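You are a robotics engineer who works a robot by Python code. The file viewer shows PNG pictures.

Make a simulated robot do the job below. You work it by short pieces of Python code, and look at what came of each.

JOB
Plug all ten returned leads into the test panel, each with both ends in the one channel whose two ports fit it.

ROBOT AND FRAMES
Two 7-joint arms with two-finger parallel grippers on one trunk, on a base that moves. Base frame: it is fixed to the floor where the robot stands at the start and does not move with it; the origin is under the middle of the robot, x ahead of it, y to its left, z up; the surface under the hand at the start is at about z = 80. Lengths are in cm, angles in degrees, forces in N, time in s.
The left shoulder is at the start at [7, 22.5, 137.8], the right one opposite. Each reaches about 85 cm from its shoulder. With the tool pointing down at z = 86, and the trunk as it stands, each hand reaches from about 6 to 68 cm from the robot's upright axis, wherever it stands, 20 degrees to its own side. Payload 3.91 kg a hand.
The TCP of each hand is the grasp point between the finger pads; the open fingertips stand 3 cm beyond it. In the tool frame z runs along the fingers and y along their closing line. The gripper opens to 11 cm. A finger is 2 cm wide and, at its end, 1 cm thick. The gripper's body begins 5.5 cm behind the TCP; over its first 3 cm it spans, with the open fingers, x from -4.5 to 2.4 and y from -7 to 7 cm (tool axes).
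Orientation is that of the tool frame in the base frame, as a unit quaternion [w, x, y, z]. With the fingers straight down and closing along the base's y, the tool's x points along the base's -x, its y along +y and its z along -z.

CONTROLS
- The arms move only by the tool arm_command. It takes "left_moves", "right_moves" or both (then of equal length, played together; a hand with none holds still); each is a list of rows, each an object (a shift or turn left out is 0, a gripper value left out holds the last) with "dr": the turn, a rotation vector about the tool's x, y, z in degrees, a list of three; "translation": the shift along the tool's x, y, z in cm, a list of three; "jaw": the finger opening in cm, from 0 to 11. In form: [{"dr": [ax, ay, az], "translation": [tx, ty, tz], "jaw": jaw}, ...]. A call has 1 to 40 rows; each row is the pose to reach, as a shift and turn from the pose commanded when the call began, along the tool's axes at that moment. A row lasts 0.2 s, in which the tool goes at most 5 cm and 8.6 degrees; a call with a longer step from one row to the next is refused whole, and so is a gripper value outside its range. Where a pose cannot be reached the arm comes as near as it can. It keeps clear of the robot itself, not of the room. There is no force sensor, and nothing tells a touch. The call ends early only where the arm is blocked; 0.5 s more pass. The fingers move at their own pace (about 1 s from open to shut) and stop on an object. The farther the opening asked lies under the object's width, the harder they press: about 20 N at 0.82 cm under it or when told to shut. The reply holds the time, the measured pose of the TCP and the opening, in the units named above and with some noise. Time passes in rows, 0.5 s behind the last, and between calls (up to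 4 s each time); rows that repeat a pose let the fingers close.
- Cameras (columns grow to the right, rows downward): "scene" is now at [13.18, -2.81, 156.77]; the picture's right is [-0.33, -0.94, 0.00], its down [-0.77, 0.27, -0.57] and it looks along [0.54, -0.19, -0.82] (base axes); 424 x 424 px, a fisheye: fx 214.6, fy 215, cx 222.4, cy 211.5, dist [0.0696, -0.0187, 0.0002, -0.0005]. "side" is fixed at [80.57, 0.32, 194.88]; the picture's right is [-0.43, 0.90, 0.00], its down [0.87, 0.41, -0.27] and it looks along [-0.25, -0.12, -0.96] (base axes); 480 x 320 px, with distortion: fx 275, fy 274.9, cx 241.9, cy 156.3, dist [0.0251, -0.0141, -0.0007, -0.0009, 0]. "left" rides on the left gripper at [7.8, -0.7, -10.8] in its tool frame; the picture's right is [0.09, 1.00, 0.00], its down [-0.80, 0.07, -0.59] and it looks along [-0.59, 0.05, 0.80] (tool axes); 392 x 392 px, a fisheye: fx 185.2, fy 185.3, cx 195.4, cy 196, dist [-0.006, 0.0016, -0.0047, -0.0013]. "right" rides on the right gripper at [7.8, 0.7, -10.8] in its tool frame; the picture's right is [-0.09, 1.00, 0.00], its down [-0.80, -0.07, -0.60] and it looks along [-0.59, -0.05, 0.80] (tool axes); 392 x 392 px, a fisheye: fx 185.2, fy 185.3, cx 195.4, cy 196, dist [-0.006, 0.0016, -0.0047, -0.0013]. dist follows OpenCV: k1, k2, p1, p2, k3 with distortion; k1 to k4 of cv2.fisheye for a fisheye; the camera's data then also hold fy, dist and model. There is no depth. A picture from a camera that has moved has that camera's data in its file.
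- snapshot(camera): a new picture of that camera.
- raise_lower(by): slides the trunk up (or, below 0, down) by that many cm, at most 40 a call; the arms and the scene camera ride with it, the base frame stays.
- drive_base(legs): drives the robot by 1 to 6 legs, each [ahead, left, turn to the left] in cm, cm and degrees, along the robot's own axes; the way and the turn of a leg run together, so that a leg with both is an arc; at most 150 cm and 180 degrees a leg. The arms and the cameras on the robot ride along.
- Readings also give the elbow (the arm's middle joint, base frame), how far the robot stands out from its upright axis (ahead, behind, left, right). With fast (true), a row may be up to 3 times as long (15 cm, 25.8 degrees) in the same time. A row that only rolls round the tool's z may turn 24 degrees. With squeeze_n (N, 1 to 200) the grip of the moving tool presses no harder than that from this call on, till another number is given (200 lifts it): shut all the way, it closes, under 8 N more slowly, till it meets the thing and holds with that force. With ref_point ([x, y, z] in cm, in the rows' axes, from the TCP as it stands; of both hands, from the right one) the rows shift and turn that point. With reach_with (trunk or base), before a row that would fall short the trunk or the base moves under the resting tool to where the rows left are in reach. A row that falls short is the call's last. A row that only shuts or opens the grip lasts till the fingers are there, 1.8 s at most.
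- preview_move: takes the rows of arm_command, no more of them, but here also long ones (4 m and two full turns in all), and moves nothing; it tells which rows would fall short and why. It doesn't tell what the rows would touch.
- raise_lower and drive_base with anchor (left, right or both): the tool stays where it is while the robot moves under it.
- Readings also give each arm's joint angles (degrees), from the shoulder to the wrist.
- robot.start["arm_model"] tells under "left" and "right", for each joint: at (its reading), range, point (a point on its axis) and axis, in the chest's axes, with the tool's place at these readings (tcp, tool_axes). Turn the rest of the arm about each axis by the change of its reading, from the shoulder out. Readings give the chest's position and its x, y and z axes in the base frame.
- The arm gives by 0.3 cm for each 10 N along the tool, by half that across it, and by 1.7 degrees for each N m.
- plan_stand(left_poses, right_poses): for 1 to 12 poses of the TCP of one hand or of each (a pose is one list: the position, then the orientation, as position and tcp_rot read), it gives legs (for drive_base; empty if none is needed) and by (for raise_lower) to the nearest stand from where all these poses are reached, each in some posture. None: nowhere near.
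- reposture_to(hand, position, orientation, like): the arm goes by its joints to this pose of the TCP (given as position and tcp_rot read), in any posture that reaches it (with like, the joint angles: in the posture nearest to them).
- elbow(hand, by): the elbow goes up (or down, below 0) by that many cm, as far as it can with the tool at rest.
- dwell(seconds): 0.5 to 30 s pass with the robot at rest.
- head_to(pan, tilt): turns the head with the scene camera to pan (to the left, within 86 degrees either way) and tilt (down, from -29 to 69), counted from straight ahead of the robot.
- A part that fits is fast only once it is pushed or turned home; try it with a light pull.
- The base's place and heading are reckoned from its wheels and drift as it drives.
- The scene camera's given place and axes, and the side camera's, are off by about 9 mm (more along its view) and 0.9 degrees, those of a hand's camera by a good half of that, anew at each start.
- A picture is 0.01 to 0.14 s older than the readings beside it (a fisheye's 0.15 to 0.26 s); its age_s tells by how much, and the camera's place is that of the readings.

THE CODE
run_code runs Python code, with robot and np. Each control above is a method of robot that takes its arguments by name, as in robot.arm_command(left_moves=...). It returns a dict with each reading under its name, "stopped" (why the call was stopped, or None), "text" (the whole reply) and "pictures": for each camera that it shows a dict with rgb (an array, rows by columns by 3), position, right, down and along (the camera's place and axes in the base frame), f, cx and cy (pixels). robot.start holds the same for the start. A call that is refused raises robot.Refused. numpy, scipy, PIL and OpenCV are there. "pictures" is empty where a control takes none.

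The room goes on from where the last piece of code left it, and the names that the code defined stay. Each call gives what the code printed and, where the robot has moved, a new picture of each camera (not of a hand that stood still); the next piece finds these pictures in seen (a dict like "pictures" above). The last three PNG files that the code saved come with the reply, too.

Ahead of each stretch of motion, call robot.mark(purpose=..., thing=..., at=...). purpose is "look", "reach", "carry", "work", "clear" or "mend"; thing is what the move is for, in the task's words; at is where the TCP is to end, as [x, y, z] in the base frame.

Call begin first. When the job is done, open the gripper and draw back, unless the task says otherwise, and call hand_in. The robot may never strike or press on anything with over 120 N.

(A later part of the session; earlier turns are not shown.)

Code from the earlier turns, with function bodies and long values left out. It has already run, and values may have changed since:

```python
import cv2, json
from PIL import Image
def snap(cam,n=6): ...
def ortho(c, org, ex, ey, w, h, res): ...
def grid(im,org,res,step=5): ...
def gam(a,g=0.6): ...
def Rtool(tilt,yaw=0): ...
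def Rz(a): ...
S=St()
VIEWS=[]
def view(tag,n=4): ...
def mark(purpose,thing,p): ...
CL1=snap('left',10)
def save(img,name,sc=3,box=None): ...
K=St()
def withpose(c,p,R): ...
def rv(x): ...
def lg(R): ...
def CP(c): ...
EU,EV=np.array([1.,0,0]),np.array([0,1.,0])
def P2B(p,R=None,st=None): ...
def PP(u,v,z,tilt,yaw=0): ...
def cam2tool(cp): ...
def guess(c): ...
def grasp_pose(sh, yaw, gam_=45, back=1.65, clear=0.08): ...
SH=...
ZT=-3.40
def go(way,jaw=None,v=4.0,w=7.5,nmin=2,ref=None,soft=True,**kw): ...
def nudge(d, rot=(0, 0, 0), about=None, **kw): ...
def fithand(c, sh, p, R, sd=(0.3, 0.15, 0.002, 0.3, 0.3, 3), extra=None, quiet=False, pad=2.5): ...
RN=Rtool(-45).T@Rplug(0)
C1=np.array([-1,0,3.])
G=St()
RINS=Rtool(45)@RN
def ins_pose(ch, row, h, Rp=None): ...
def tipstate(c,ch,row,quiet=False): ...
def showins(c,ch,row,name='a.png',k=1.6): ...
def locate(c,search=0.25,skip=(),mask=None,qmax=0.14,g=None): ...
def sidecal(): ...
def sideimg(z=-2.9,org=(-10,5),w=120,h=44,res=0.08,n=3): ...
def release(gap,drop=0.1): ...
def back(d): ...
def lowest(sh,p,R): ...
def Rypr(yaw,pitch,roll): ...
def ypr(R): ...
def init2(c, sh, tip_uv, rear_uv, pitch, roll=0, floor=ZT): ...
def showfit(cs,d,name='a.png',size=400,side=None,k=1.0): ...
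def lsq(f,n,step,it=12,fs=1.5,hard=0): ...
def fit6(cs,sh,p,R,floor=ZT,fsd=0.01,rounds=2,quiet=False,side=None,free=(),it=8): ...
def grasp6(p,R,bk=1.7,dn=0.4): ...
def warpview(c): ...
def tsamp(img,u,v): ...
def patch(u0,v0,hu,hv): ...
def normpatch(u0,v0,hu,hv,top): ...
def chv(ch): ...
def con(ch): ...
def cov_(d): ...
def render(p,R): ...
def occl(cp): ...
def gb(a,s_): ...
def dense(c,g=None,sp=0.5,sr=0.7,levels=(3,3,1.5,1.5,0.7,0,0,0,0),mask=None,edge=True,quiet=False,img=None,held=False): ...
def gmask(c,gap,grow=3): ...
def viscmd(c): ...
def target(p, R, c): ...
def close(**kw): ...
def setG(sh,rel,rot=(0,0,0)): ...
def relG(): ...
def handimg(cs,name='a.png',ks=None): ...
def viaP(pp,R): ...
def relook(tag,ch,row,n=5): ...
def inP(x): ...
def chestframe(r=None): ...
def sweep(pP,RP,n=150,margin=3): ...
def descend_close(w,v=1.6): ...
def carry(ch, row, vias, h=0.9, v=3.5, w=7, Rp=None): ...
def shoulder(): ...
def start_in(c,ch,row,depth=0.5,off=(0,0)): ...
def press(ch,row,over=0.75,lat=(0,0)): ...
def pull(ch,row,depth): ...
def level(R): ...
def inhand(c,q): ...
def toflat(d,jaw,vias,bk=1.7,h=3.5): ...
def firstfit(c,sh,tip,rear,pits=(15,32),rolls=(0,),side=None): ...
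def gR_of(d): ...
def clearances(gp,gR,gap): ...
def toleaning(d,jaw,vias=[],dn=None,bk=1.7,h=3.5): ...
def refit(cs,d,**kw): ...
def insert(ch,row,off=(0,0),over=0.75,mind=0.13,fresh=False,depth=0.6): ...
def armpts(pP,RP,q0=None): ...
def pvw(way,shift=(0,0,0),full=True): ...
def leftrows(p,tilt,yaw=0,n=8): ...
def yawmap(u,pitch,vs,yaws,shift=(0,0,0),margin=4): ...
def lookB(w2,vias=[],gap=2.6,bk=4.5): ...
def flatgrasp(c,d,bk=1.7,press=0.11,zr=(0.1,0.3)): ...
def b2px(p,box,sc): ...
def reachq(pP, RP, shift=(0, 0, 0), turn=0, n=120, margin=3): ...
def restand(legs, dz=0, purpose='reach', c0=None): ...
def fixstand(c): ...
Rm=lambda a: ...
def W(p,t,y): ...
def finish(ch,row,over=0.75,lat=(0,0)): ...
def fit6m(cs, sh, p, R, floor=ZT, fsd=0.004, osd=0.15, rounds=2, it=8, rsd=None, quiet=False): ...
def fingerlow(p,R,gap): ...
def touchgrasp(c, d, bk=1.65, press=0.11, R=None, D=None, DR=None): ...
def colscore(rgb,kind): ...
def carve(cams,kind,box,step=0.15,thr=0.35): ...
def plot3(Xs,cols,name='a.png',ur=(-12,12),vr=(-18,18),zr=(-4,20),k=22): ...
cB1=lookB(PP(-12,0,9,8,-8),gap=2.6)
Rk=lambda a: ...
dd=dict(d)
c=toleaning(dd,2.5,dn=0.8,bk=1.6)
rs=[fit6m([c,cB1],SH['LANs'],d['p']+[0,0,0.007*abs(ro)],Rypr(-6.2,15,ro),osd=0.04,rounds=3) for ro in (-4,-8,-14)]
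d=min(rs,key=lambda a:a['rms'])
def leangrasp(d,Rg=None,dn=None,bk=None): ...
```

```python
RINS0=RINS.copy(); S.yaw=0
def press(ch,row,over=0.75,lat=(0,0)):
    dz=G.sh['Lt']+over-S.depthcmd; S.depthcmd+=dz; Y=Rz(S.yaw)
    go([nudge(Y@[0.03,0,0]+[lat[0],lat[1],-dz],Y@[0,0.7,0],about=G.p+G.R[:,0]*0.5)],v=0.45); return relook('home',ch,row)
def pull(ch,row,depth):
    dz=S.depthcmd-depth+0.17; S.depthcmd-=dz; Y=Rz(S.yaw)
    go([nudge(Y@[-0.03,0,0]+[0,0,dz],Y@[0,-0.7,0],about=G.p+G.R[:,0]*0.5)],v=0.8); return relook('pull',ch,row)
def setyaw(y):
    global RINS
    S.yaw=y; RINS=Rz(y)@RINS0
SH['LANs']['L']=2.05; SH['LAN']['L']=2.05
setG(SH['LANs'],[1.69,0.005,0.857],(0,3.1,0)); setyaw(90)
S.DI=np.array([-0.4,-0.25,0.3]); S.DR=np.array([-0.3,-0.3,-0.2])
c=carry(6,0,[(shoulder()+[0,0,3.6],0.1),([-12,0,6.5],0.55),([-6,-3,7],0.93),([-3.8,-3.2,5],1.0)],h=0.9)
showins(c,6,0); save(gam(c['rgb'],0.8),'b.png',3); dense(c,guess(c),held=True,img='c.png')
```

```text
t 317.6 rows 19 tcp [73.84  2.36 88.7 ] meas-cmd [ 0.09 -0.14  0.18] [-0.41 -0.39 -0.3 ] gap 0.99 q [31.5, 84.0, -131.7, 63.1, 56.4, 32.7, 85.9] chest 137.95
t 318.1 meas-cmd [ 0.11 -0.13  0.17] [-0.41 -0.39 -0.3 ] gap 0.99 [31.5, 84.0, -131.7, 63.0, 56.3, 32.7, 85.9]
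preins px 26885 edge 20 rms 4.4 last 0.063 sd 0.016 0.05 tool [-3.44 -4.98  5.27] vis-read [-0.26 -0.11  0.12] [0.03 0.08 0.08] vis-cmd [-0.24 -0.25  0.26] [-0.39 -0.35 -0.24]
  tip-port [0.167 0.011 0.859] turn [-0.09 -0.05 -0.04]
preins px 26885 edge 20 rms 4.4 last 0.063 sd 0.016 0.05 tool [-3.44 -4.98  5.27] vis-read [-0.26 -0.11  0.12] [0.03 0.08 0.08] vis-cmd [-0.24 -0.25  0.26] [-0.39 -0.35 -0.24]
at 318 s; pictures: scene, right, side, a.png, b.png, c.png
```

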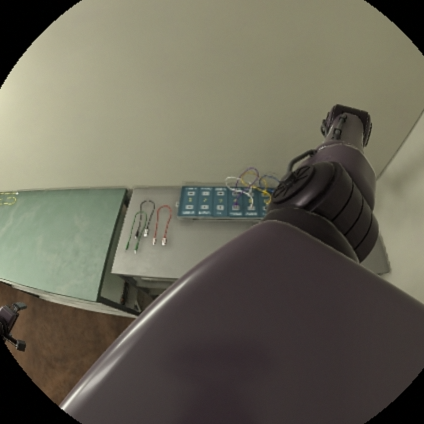

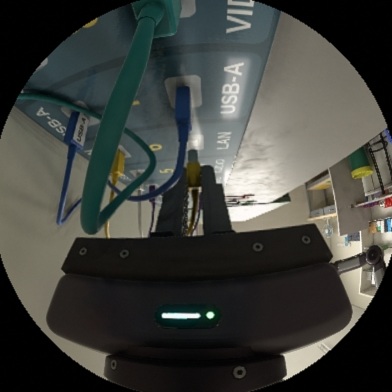

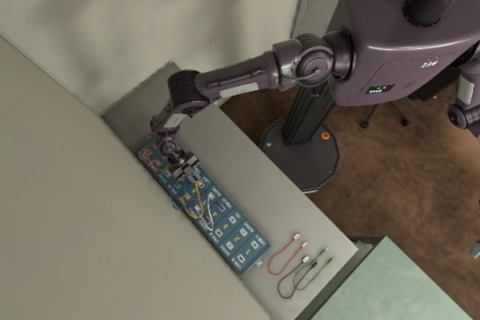

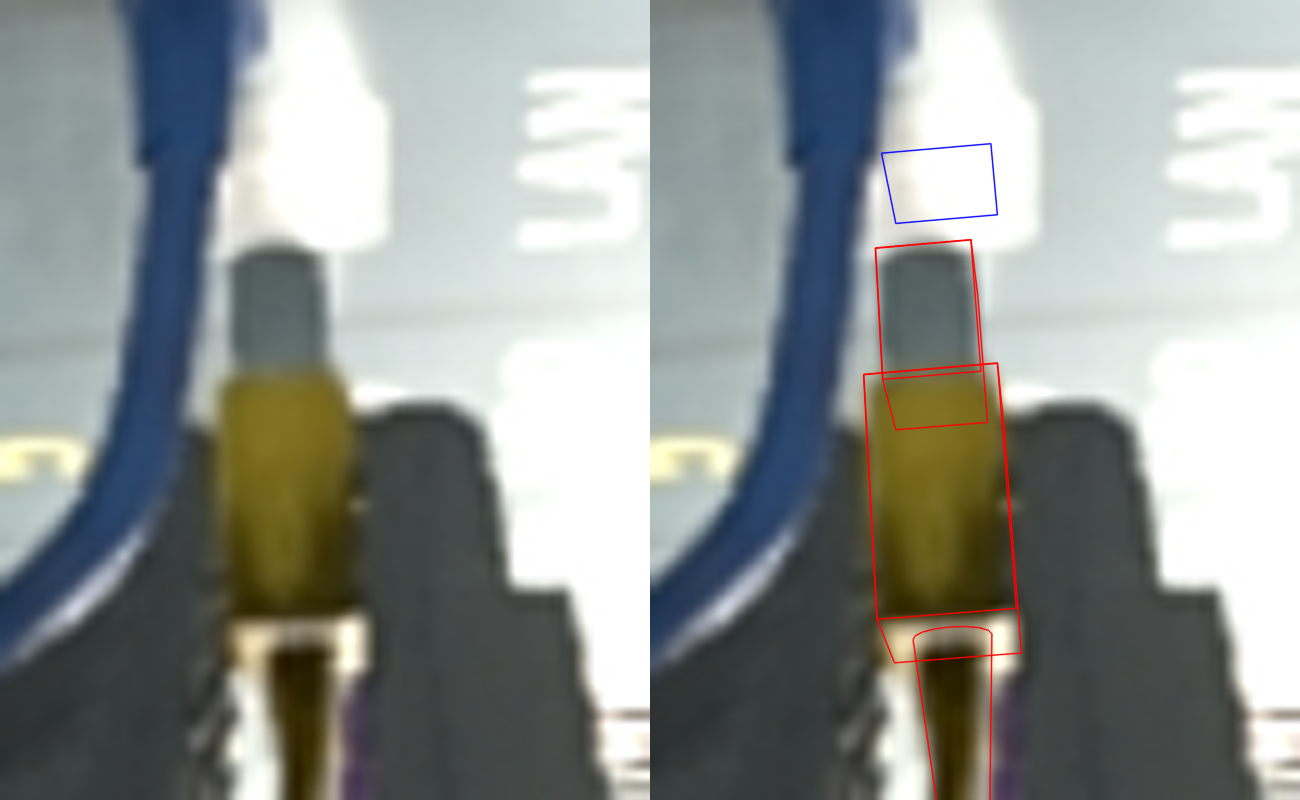

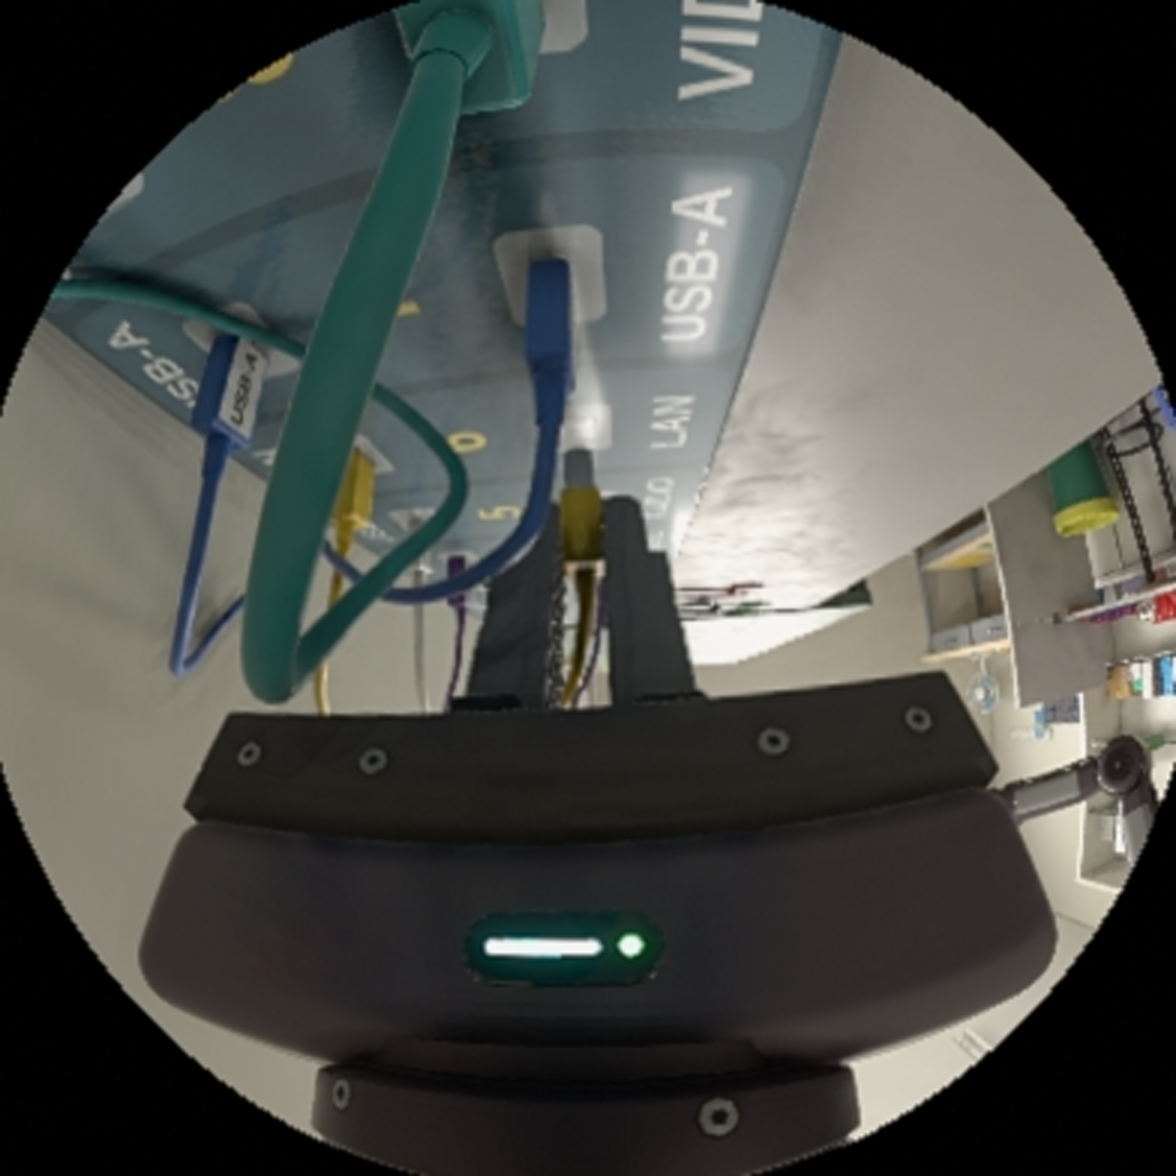

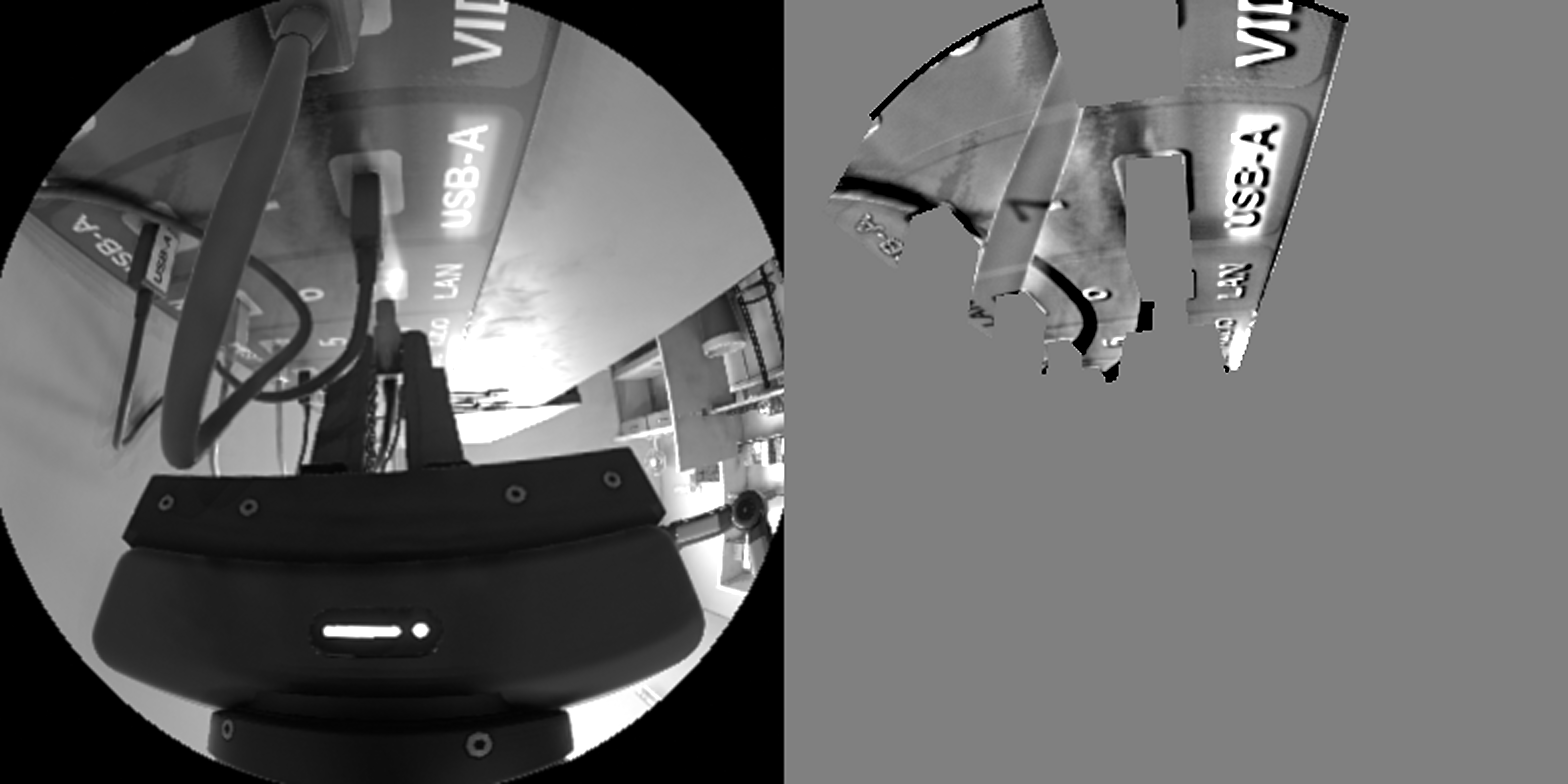

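```python
def cablemask(c):
    x=c['rgb'].astype(np.float32); r,g,b=x[...,0],x[...,1],x[...,2]; s=r+g+b+10
    m=(((g-r)/s>0.16)&(g>=b*0.98))|((b-r)/s>0.24)|((0.5*(r+g)-b)/s>0.25)&(s<260)
    yy,xx=np.mgrid[:392,:392]; m=cv2.dilate(m.astype(np.uint8),np.ones((7,7),np.uint8))>0
    return m|(np.hypot(xx-195.4,yy-196)>196)
mk=cablemask(c); c['cp']=guess(c); c['cp']=(c['cp'][0]+[-0.4,0,0.15],c['cp'][1])
dense(c,c['cp'],held=True,mask=mk,levels=(3,3,3,1.5,1.5,1.5,0.7,0.7,0,0,0,0,0,0),edge=False,img='c.png'); tipstate(c,6,0); showins(c,6,0,k=0.95)
```

```text
preins px 19691 edge 0 rms 4.8 last 0.002 sd 0.013 0.05 tool [-3.57 -5.05  5.34] vis-read [-0.38 -0.17  0.19] [ 0.08 -0.03  0.06] vis-cmd [-0.37 -0.32  0.33] [-0.33 -0.46 -0.25]
  tip-port [ 0.048 -0.048  0.93 ] turn [-0.03 -0.16 -0.05]
at 318 s; pictures: c.png, a.png
```

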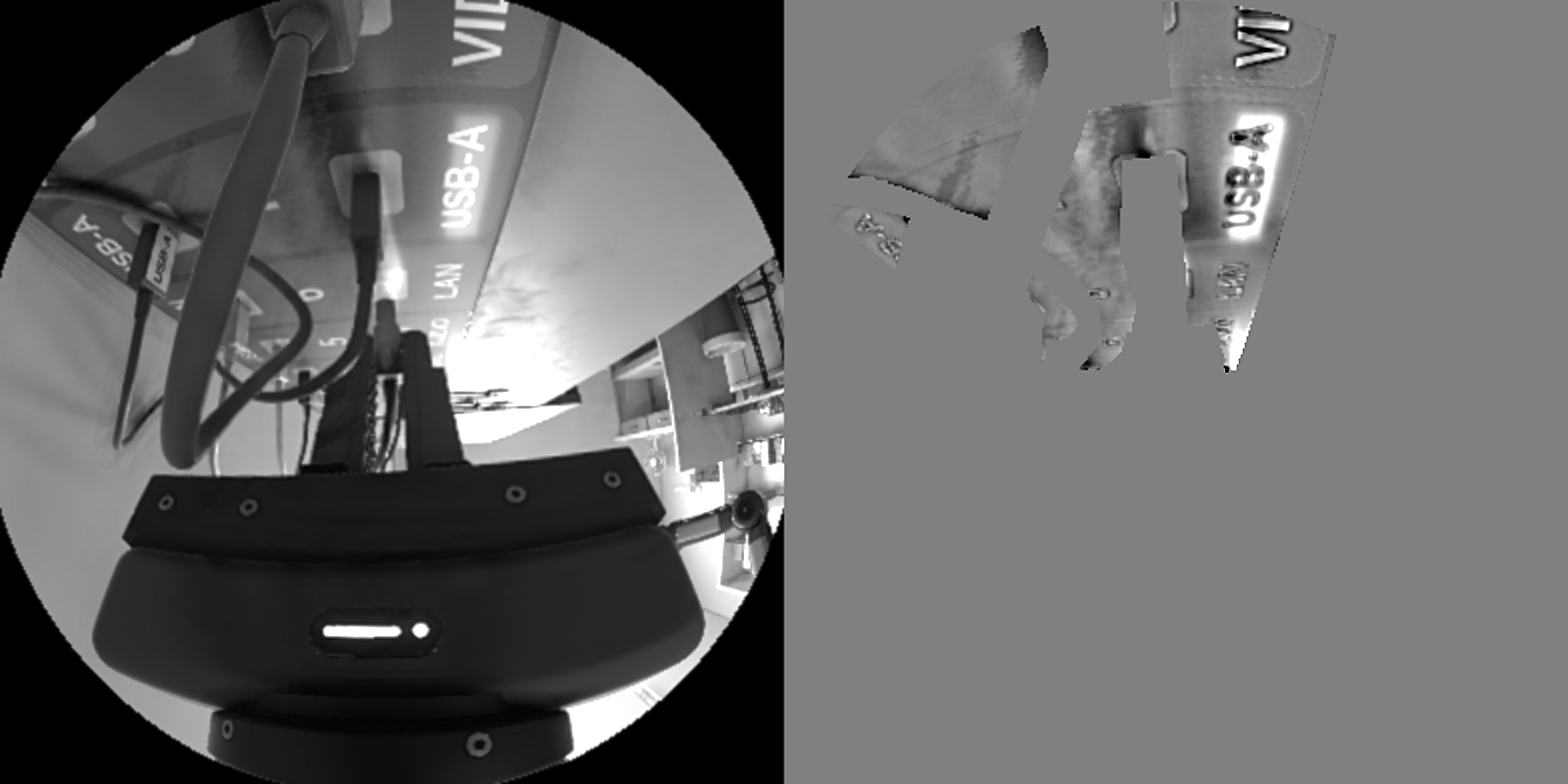

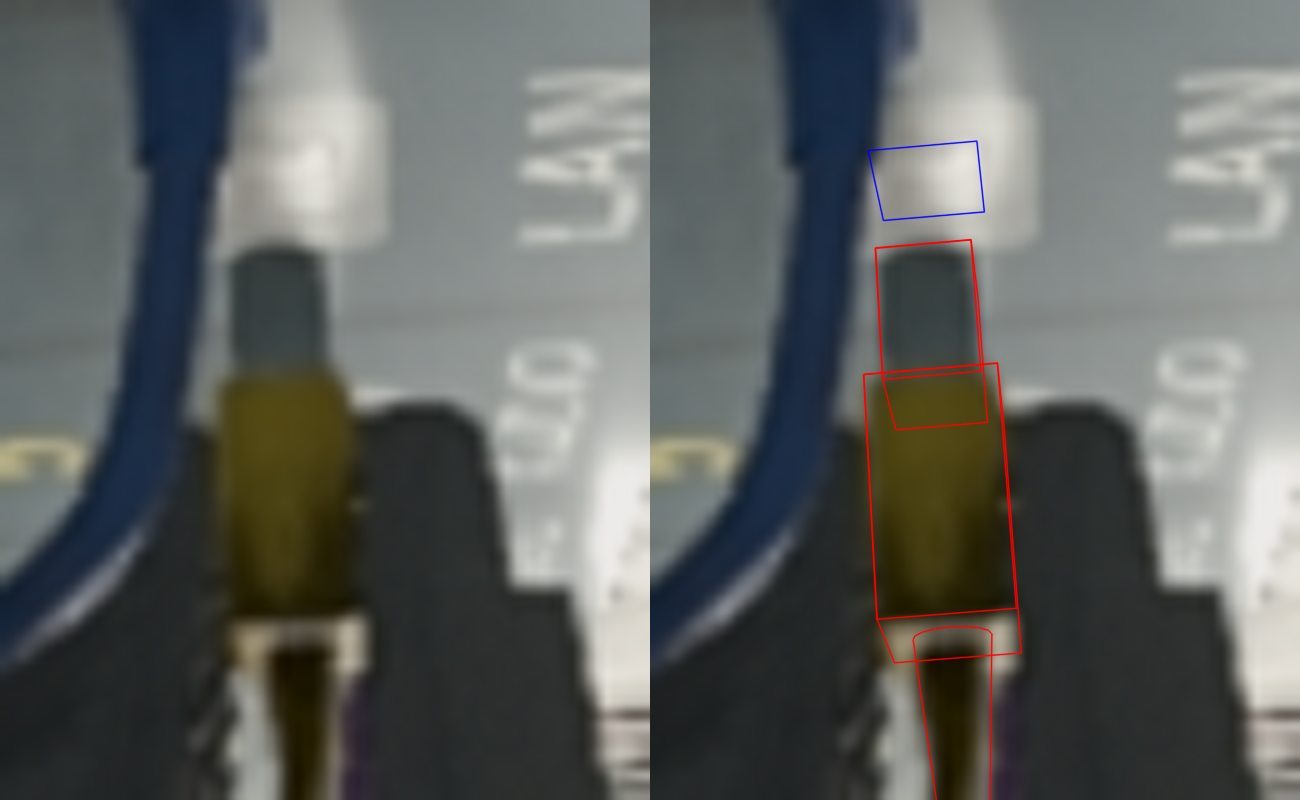

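```python
S.cm=True
def relook(tag,ch,row,n=5):
    c=view(tag,n); x=VIEWS[-2]; gx=guess(x); g=guess(c); kw=dict(mask=cablemask(c),edge=False,levels=(3,3,1.5,1.5,0.7,0.7,0,0,0,0,0,0)) if S.cm else {}
    dense(c,(g[0]+x['cp'][0]-gx[0],x['cp'][1]@gx[1].T@g[1]),held=True,**kw); tipstate(c,ch,row); return c
c=start_in(c,6,0,depth=0.6,off=(-0.02,-0.04)); showins(c,6,0,k=1.0)
```

```text
t 319.6 rows 7 tcp [73.76  2.21 87.28] meas-cmd [ 0.06 -0.32  0.29] [ 0.16 -0.39 -0.25] gap 0.99 q [19.9, 79.0, -123.1, 55.8, 60.9, 31.5, 90.4] chest 138.11
in px 21303 edge 0 rms 4.7 last 0.001 sd 0.01 0.04 tool [-3.6  -5.04  4.04] vis-read [-0.4  -0.05  0.3 ] [ 0.1  -0.18 -0.08] vis-cmd [-0.34 -0.34  0.56] [ 0.29 -0.62 -0.34]
  tip-port [ 0.022  0.005 -0.349] turn [ 0.62 -0.16 -0.08]
at 320 s; pictures: scene, right, side, a.png
```

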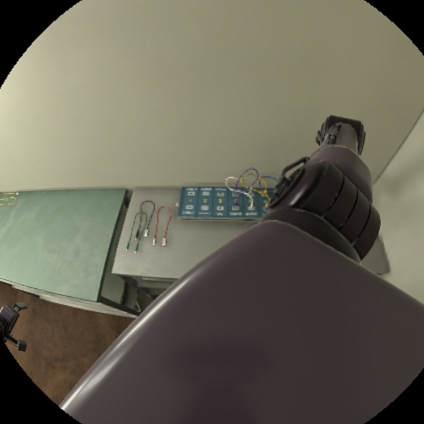

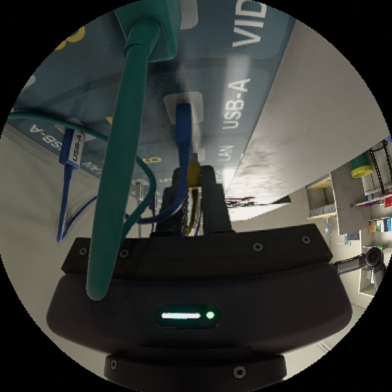

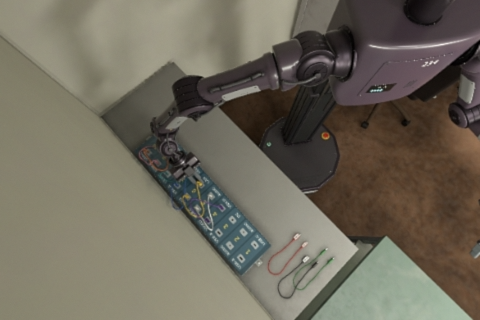

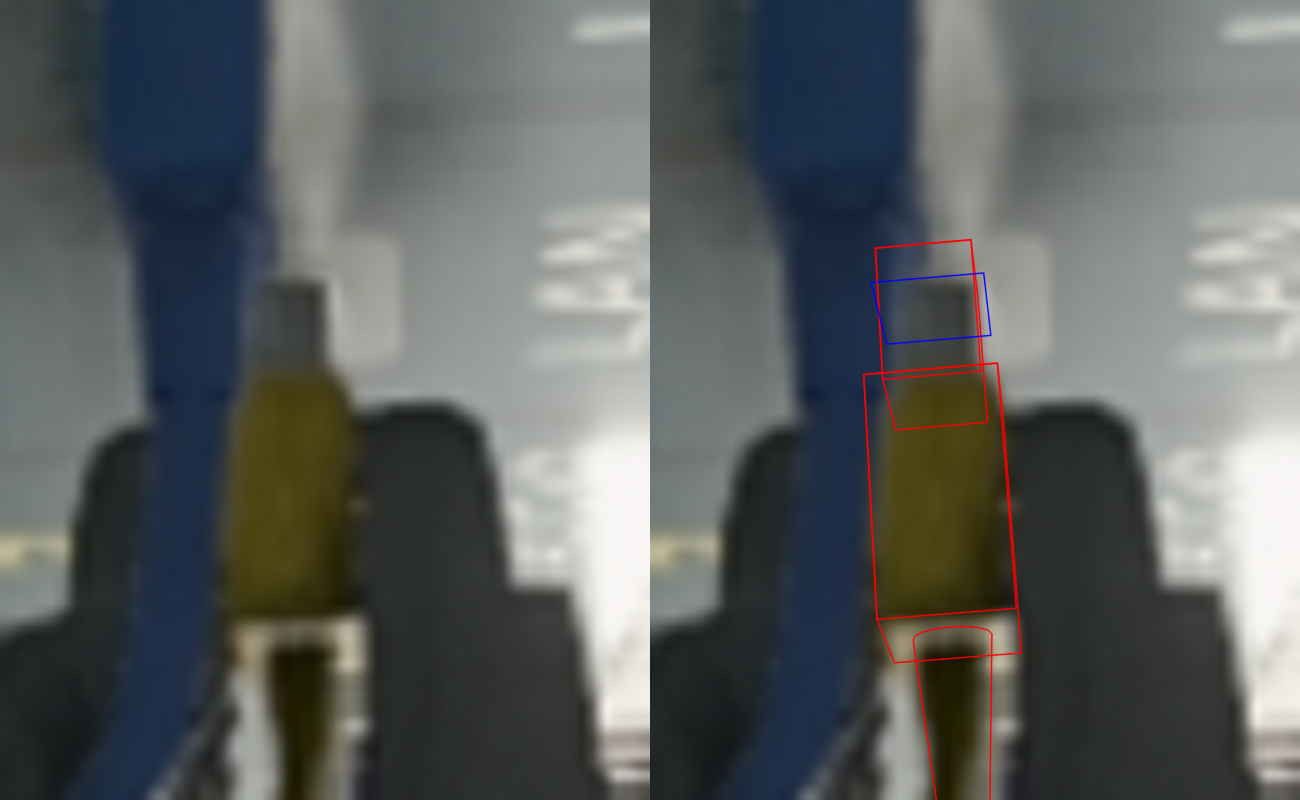

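```python
print(finish(6,0)); showins(VIEWS[-1],6,0,k=1.1)
```

```text
t 320.7 rows 5 tcp [73.66  2.32 86.55] meas-cmd [-0.05 -0.28  0.89] [ 0.57 -0.52  0.18] gap 0.99 q [17.7, 76.7, -121.8, 52.5, 61.8, 31.2, 91.9] chest 138.21
home px 21610 edge 0 rms 4.6 last 0.001 sd 0.01 0.05 tool [-3.6  -4.98  3.19] vis-read [-0.32 -0.03  0.09] [-0.01 -0.13 -0.16] vis-cmd [-0.34 -0.35  1.05] [ 0.59 -0.69 -0.08]
  tip-port [ 0.021  0.039 -1.206] turn [ 0.21 -0.22  0.17]
t 321.5 rows 3 tcp [73.68  2.35 86.57] meas-cmd [-0.03 -0.18  0.02] [-0.53 -0.2   0.06] gap 0.99 q [19.6, 78.2, -122.6, 55.2, 59.8, 31.5, 89.9] chest 138.03
pull px 21827 edge 0 rms 4.5 last 0.002 sd 0.009 0.05 tool [-3.58 -4.96  3.19] vis-read [-0.32 -0.07  0.16] [ 0.12 -0.21 -0.14] vis-cmd [-0.32 -0.25  0.15] [-0.44 -0.43 -0.16]
  tip-port [ 0.018  0.036 -1.219] turn [-0.11  0.04  0.09]
depth 1.206 -> 1.219
True
at 322 s; pictures: scene, right, side, a.png
```

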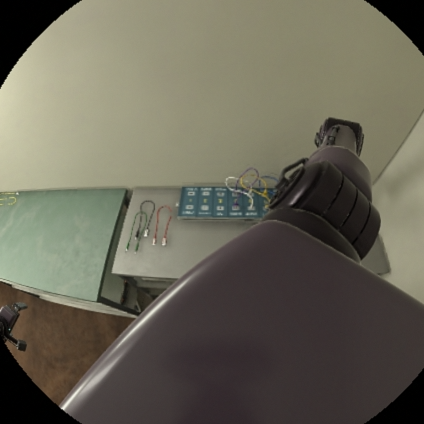

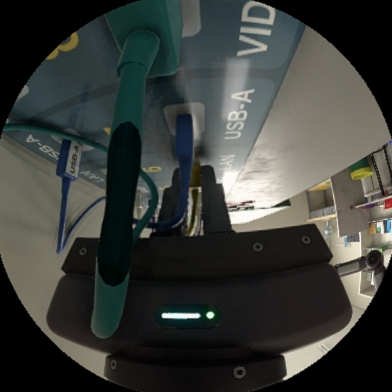

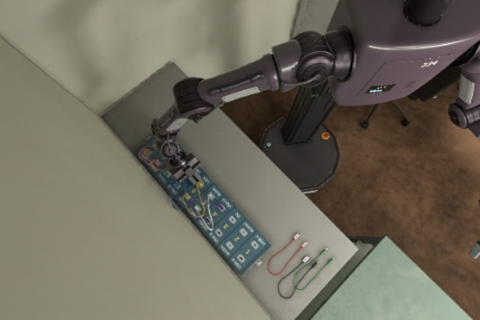

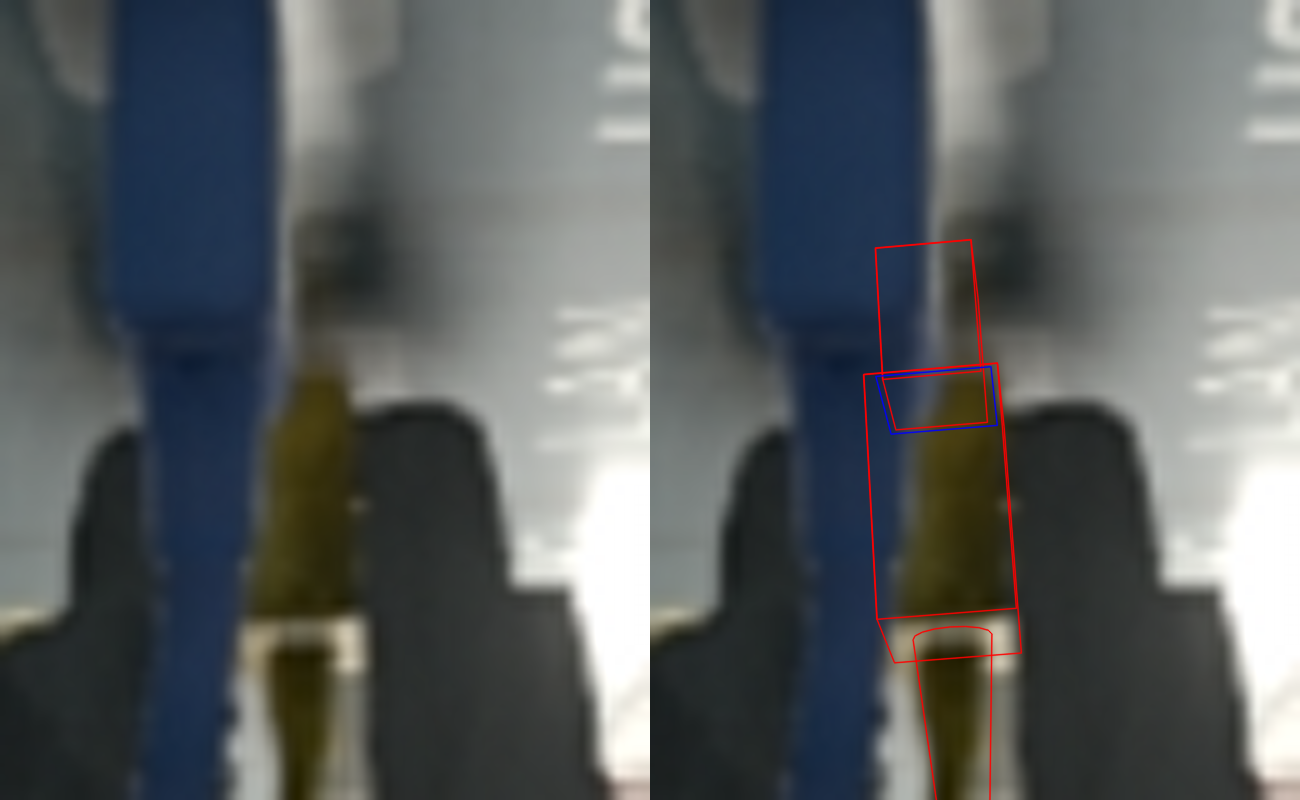

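```python
setyaw(0); S.cm=False
ims=[]
for i in [v['i'] for v in VIEWS if v['tag'] in('prepick','grip') and 'cp' in v and cam2tool(v['cp'])[0][1]>25]:
    v=VIEWS[i]; o=[-12,46,ZT+0.3]; im=ortho(CP(v),o,[0,-1,0],[-1,0,0],22,32,0.04); ims.append(grid(gam(np.clip(im*1.1,0,255),0.8),o,0.04,2))
sp=withpose(snap('side',16),*K.side); im=ortho(sp,o,[0,-1,0],[-1,0,0],22,32,0.04); ims.append(grid(gam(im,0.8),o,0.04,2))
Image.fromarray(np.hstack(ims)).save('a.png')
sc_=snap('scene',16); save(gam(sc_['rgb'][190:265,115:185],0.85),'b.png',14)
print(type(CL1), CL1.keys() if isinstance(CL1,dict) else '')
save(gam(CL1['rgb'],0.85),'c.png',3)
```

```text
<class 'dict'> dict_keys(['position', 'right', 'down', 'along', 'f', 'cx', 'cy', 'fy', 'dist', 'model', 'age_s', 'rgb', 'all', 'reads'])
at 322 s; pictures: a.png, b.png, c.png
```

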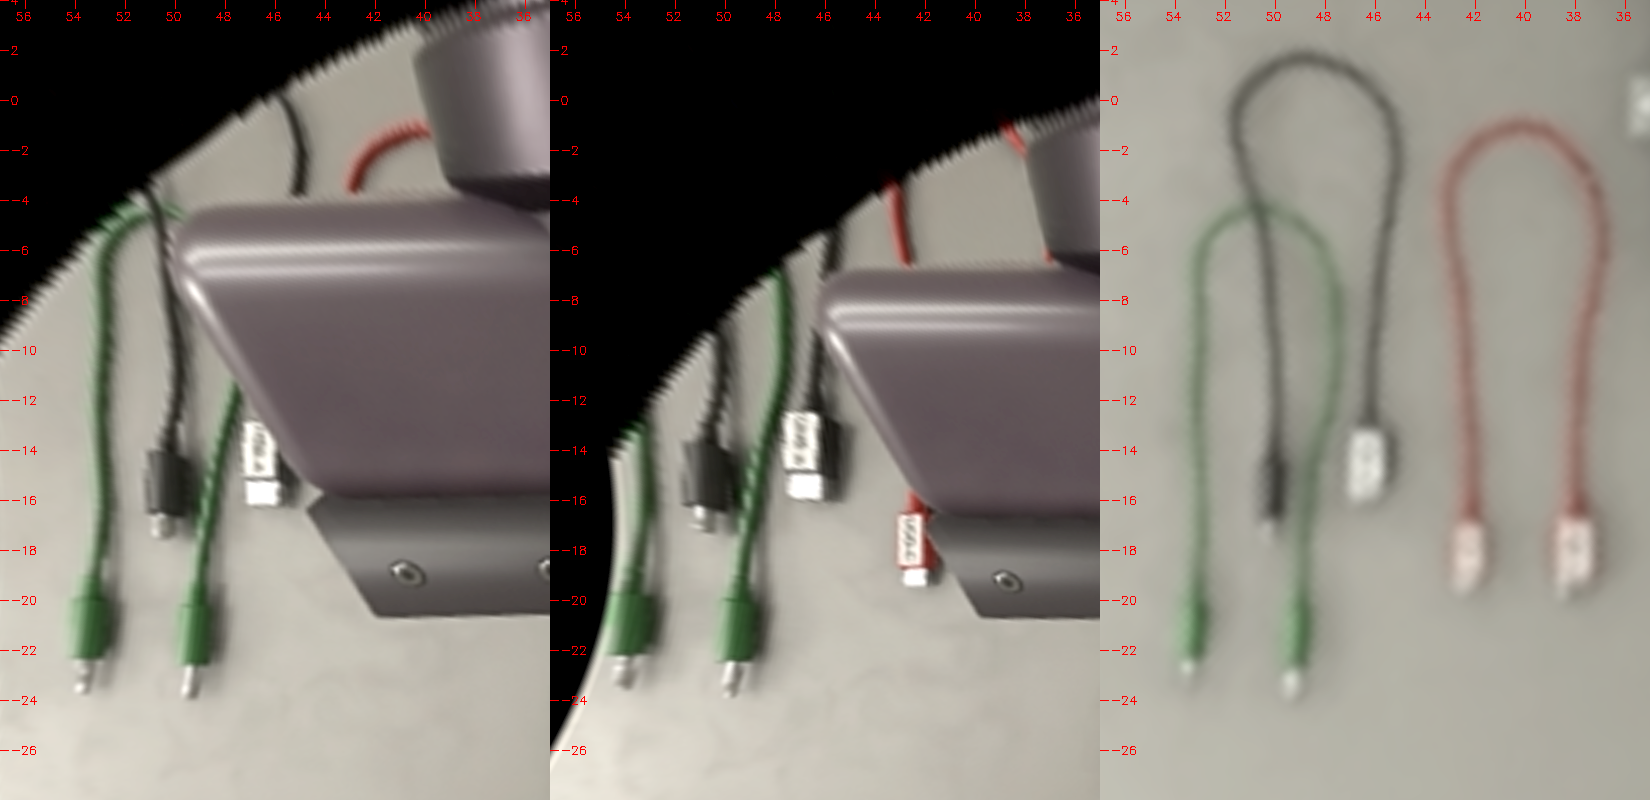

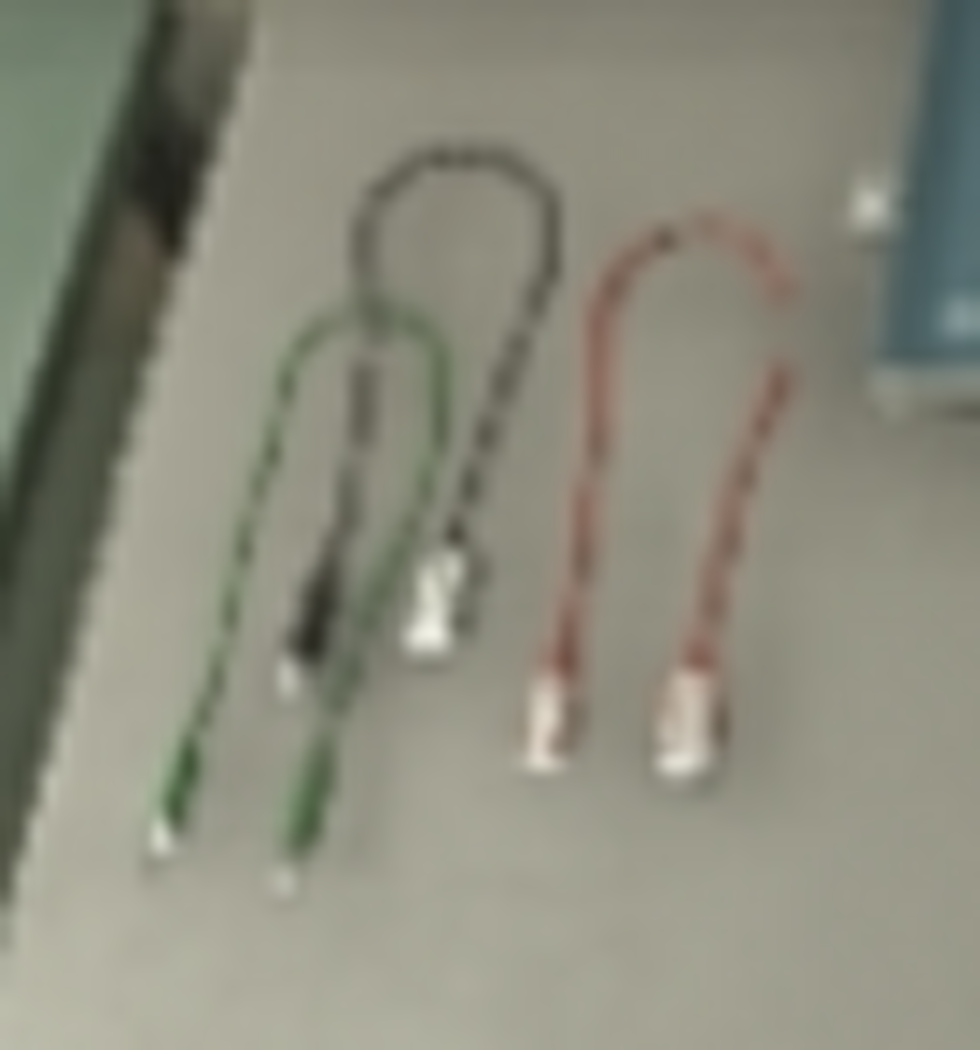

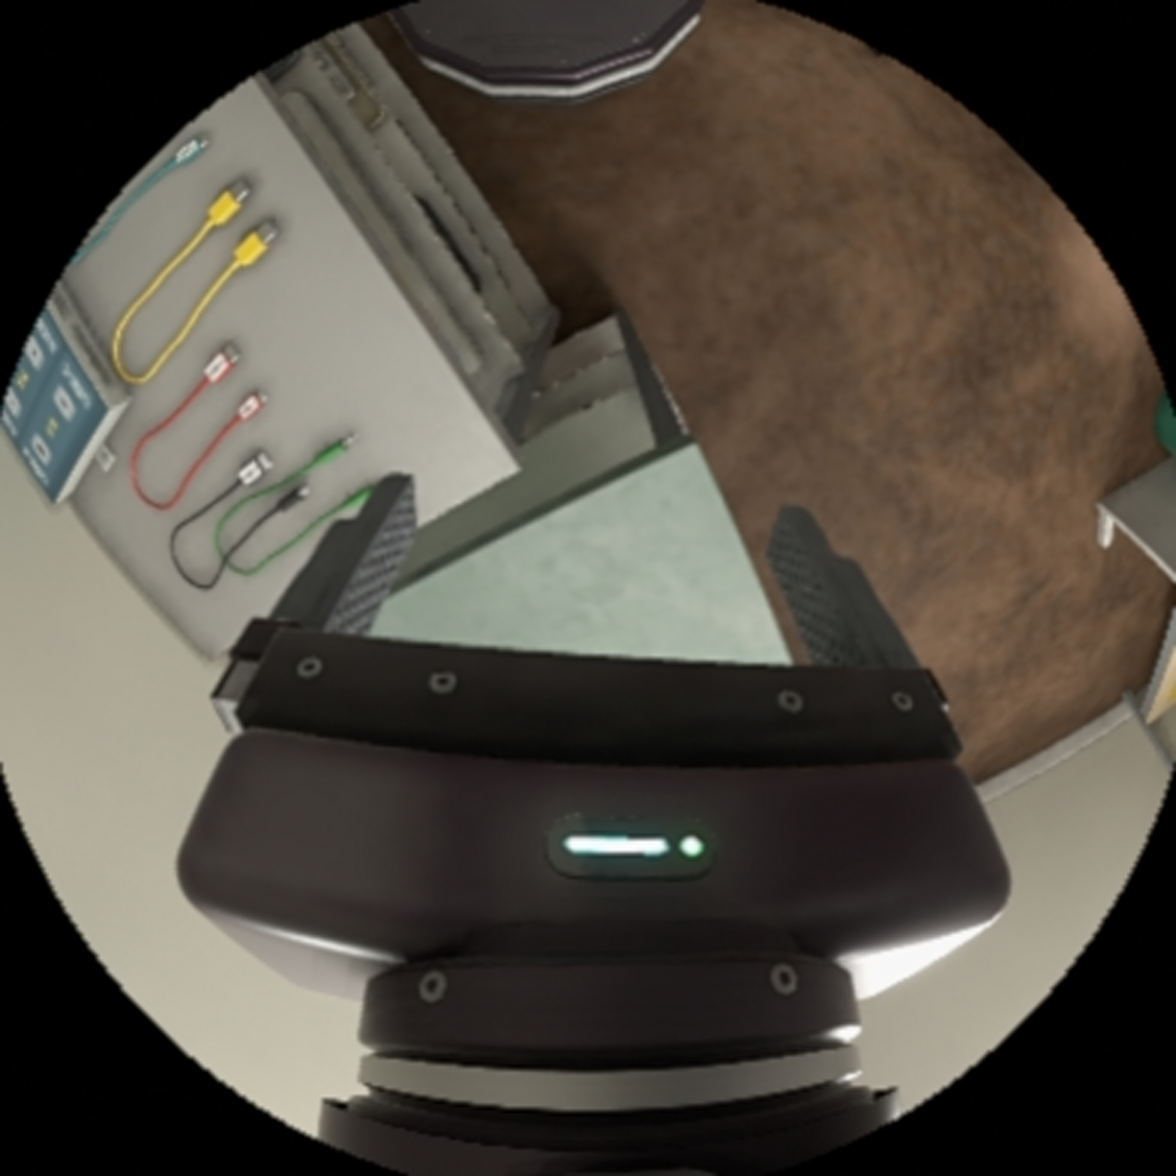

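```python
BASE0=np.r_[S.r['robot x, y, heading'][:2],0]; print(inP(BASE0).round(1))
setG(SH['USBA'],[1.7,0,0.39])
tg3={'redA':grasp_pose((-19,37.9),0,45,1.7,0),'redC':grasp_pose((-17,41),-25,45,1.7,0),'blkA':grasp_pose((-15,46.2),0,45,1.7,0),'blkApre':(grasp_pose((-15,46.2),0,45,1.7,0)[0]+[0,0,3.5],Rtool(-45,0)),'grn':grasp_pose((-22.4,49),3,45,1.7,0),'grnpre':(grasp_pose((-22.4,49),3,45,1.7,0)[0]+[0,0,3.5],Rtool(-45,3)),'lift':(np.array([-14,46,32.]),Rtool(25,0)),'1b':ins_pose(1,1,0),'3b':ins_pose(3,1,0),'B3':grasp6(np.array([-17,22,-2.8]),Rypr(-35,15,0))}
for s,t in [((0,20,0),0),((0,23,0),0),((2,22,3),0),((2,22,0),-10),((0,23,3),0)]:
    print(s,t,{k:(lambda x:x and x[0])(reachq(p,R,np.array(s),t,n=80)) for k,(p,R) in tg3.items()})
sp=withpose(snap('side',6),*K.side); o=[-60,45,-83.4]
Image.fromarray(grid(gam(ortho(sp,o,-EV,-EU,150,110,0.2),0.7),o,0.2,10)).save('a.png')
```

```text
[-64.2  10.5 -83.5]
(0, 20, 0) 0 {'redA': 25, 'redC': 17, 'blkA': 8, 'blkApre': 13, 'grn': 20, 'grnpre': 18, 'lift': None, '1b': 49, '3b': 39, 'B3': 19}
(0, 23, 0) 0 {'redA': 24, 'redC': 17, 'blkA': 12, 'blkApre': 18, 'grn': 22, 'grnpre': 19, 'lift': None, '1b': 47, '3b': 37, 'B3': 21}
(2, 22, 3) 0 {'redA': 24, 'redC': 20, 'blkA': 12, 'blkApre': 19, 'grn': 21, 'grnpre': 19, 'lift': None, '1b': 52, '3b': 43, 'B3': 23}
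(2, 22, 0) -10 {'redA': 24, 'redC': 16, 'blkA': None, 'blkApre': 6, 'grn': None, 'grnpre': 18, 'lift': None, '1b': 49, '3b': 49, 'B3': 18}
(0, 23, 3) 0 {'redA': 27, 'redC': 21, 'blkA': 3, 'blkApre': 12, 'grn': 23, 'grnpre': 20, 'lift': None, '1b': 52, '3b': 42, 'B3': 19}
at 322 s; pictures: a.png
```

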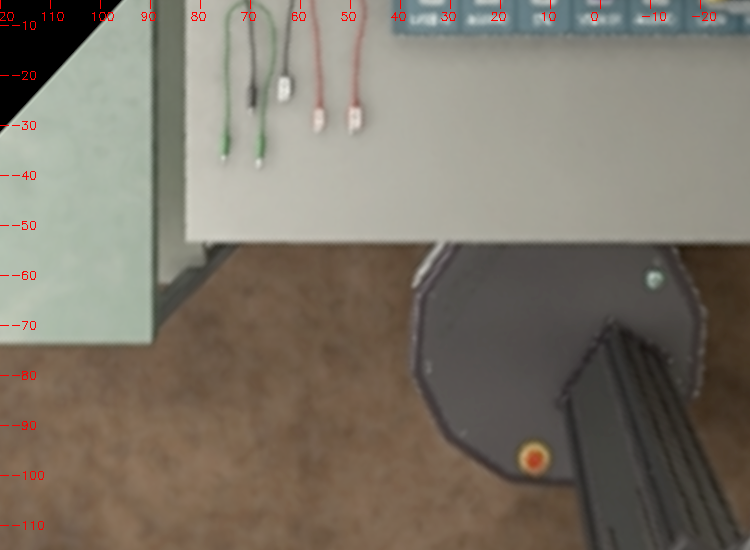

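```python
s=np.array([1,23,-2])
print({k:(lambda x:x and x[0])(reachq(p,R,s,0,n=80)) for k,(p,R) in tg3.items()})
for z in (24,31):
    for t,y in ((25,30),(45,15),(45,40),(0,40),(-30,20),(-45,0)):
        print(z,t,y,reachq(np.array([-14,45,z]),Rtool(t,y),s,0,n=80))
```

```text
{'redA': 20, 'redC': 16, 'blkA': 20, 'blkApre': 21, 'grn': 19, 'grnpre': 15, 'lift': None, '1b': 43, '3b': 39, 'B3': 13}
24 25 30 (7, [67, 88, -76, 137, -77, -32, 162])
24 45 15 (4, [-19, 23, 17, 140, -80, -90, 120])
24 45 40 None
24 0 40 (20, [-34, 115, 18, 123, -64, 8, 152])
24 -30 20 (15, [-51, 125, 25, 99, -67, 44, 157])
24 -45 0 (7, [114, 64, -140, 88, -77, 55, 160])
31 25 30 (3, [-9, 99, 14, 141, -81, -15, 169])
31 45 15 None
31 45 40 None
31 0 40 (18, [-17, 121, 11, 126, -66, 20, 154])
31 -30 20 (15, [-36, 130, 17, 103, -69, 54, 157])
31 -45 0 (9, [-44, 121, 22, 94, -75, 64, 163])
at 322 s; pictures: none, as the robot has not moved
```

```python
release(2.2); w=PP(-17,6,11,15,15); mark('clear',S.thing,w[0])
go([nudge([-0.2,-2.4,4.2]),PP(-9,-6,11.5,36,72),w],jaw=2.95); S.thing='red USB-A to USB-C lead'
c0=view('predrive',8); dense(c0,guess(c0),sr=1.2); save(gam(c0['rgb'],0.8),'b.png',3); Image.fromarray(sideimg()).save('c.png')
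```

```text
t 322.7 rows 2 tcp [73.71  2.25 86.63] meas-cmd [ 0.01 -0.27  0.18] [-0.18 -0.13  0.05] gap 2.2 q [18.5, 77.6, -122.1, 54.0, 61.0, 31.5, 91.0] chest 138.23
t 325.8 rows 15 tcp [60.   13.17 94.55] meas-cmd [-0.03 -0.15  0.04] [-0.23 -0.16  0.1 ] gap 2.89 q [31.8, 104.2, -91.1, 130.2, -23.0, -34.5, 139.8] chest 137.93
predrive px 7393 edge 2 rms 5.2 last 0.008 sd 0.035 0.08 tool [-17.1    5.66  11.31] vis-read [-0.1  -0.21  0.27] [ 0.04 -0.32  0.65] vis-cmd [-0.1  -0.34  0.31] [-0.13 -0.49  0.7 ]
at 326 s; pictures: scene, right, side, b.png, c.png
```

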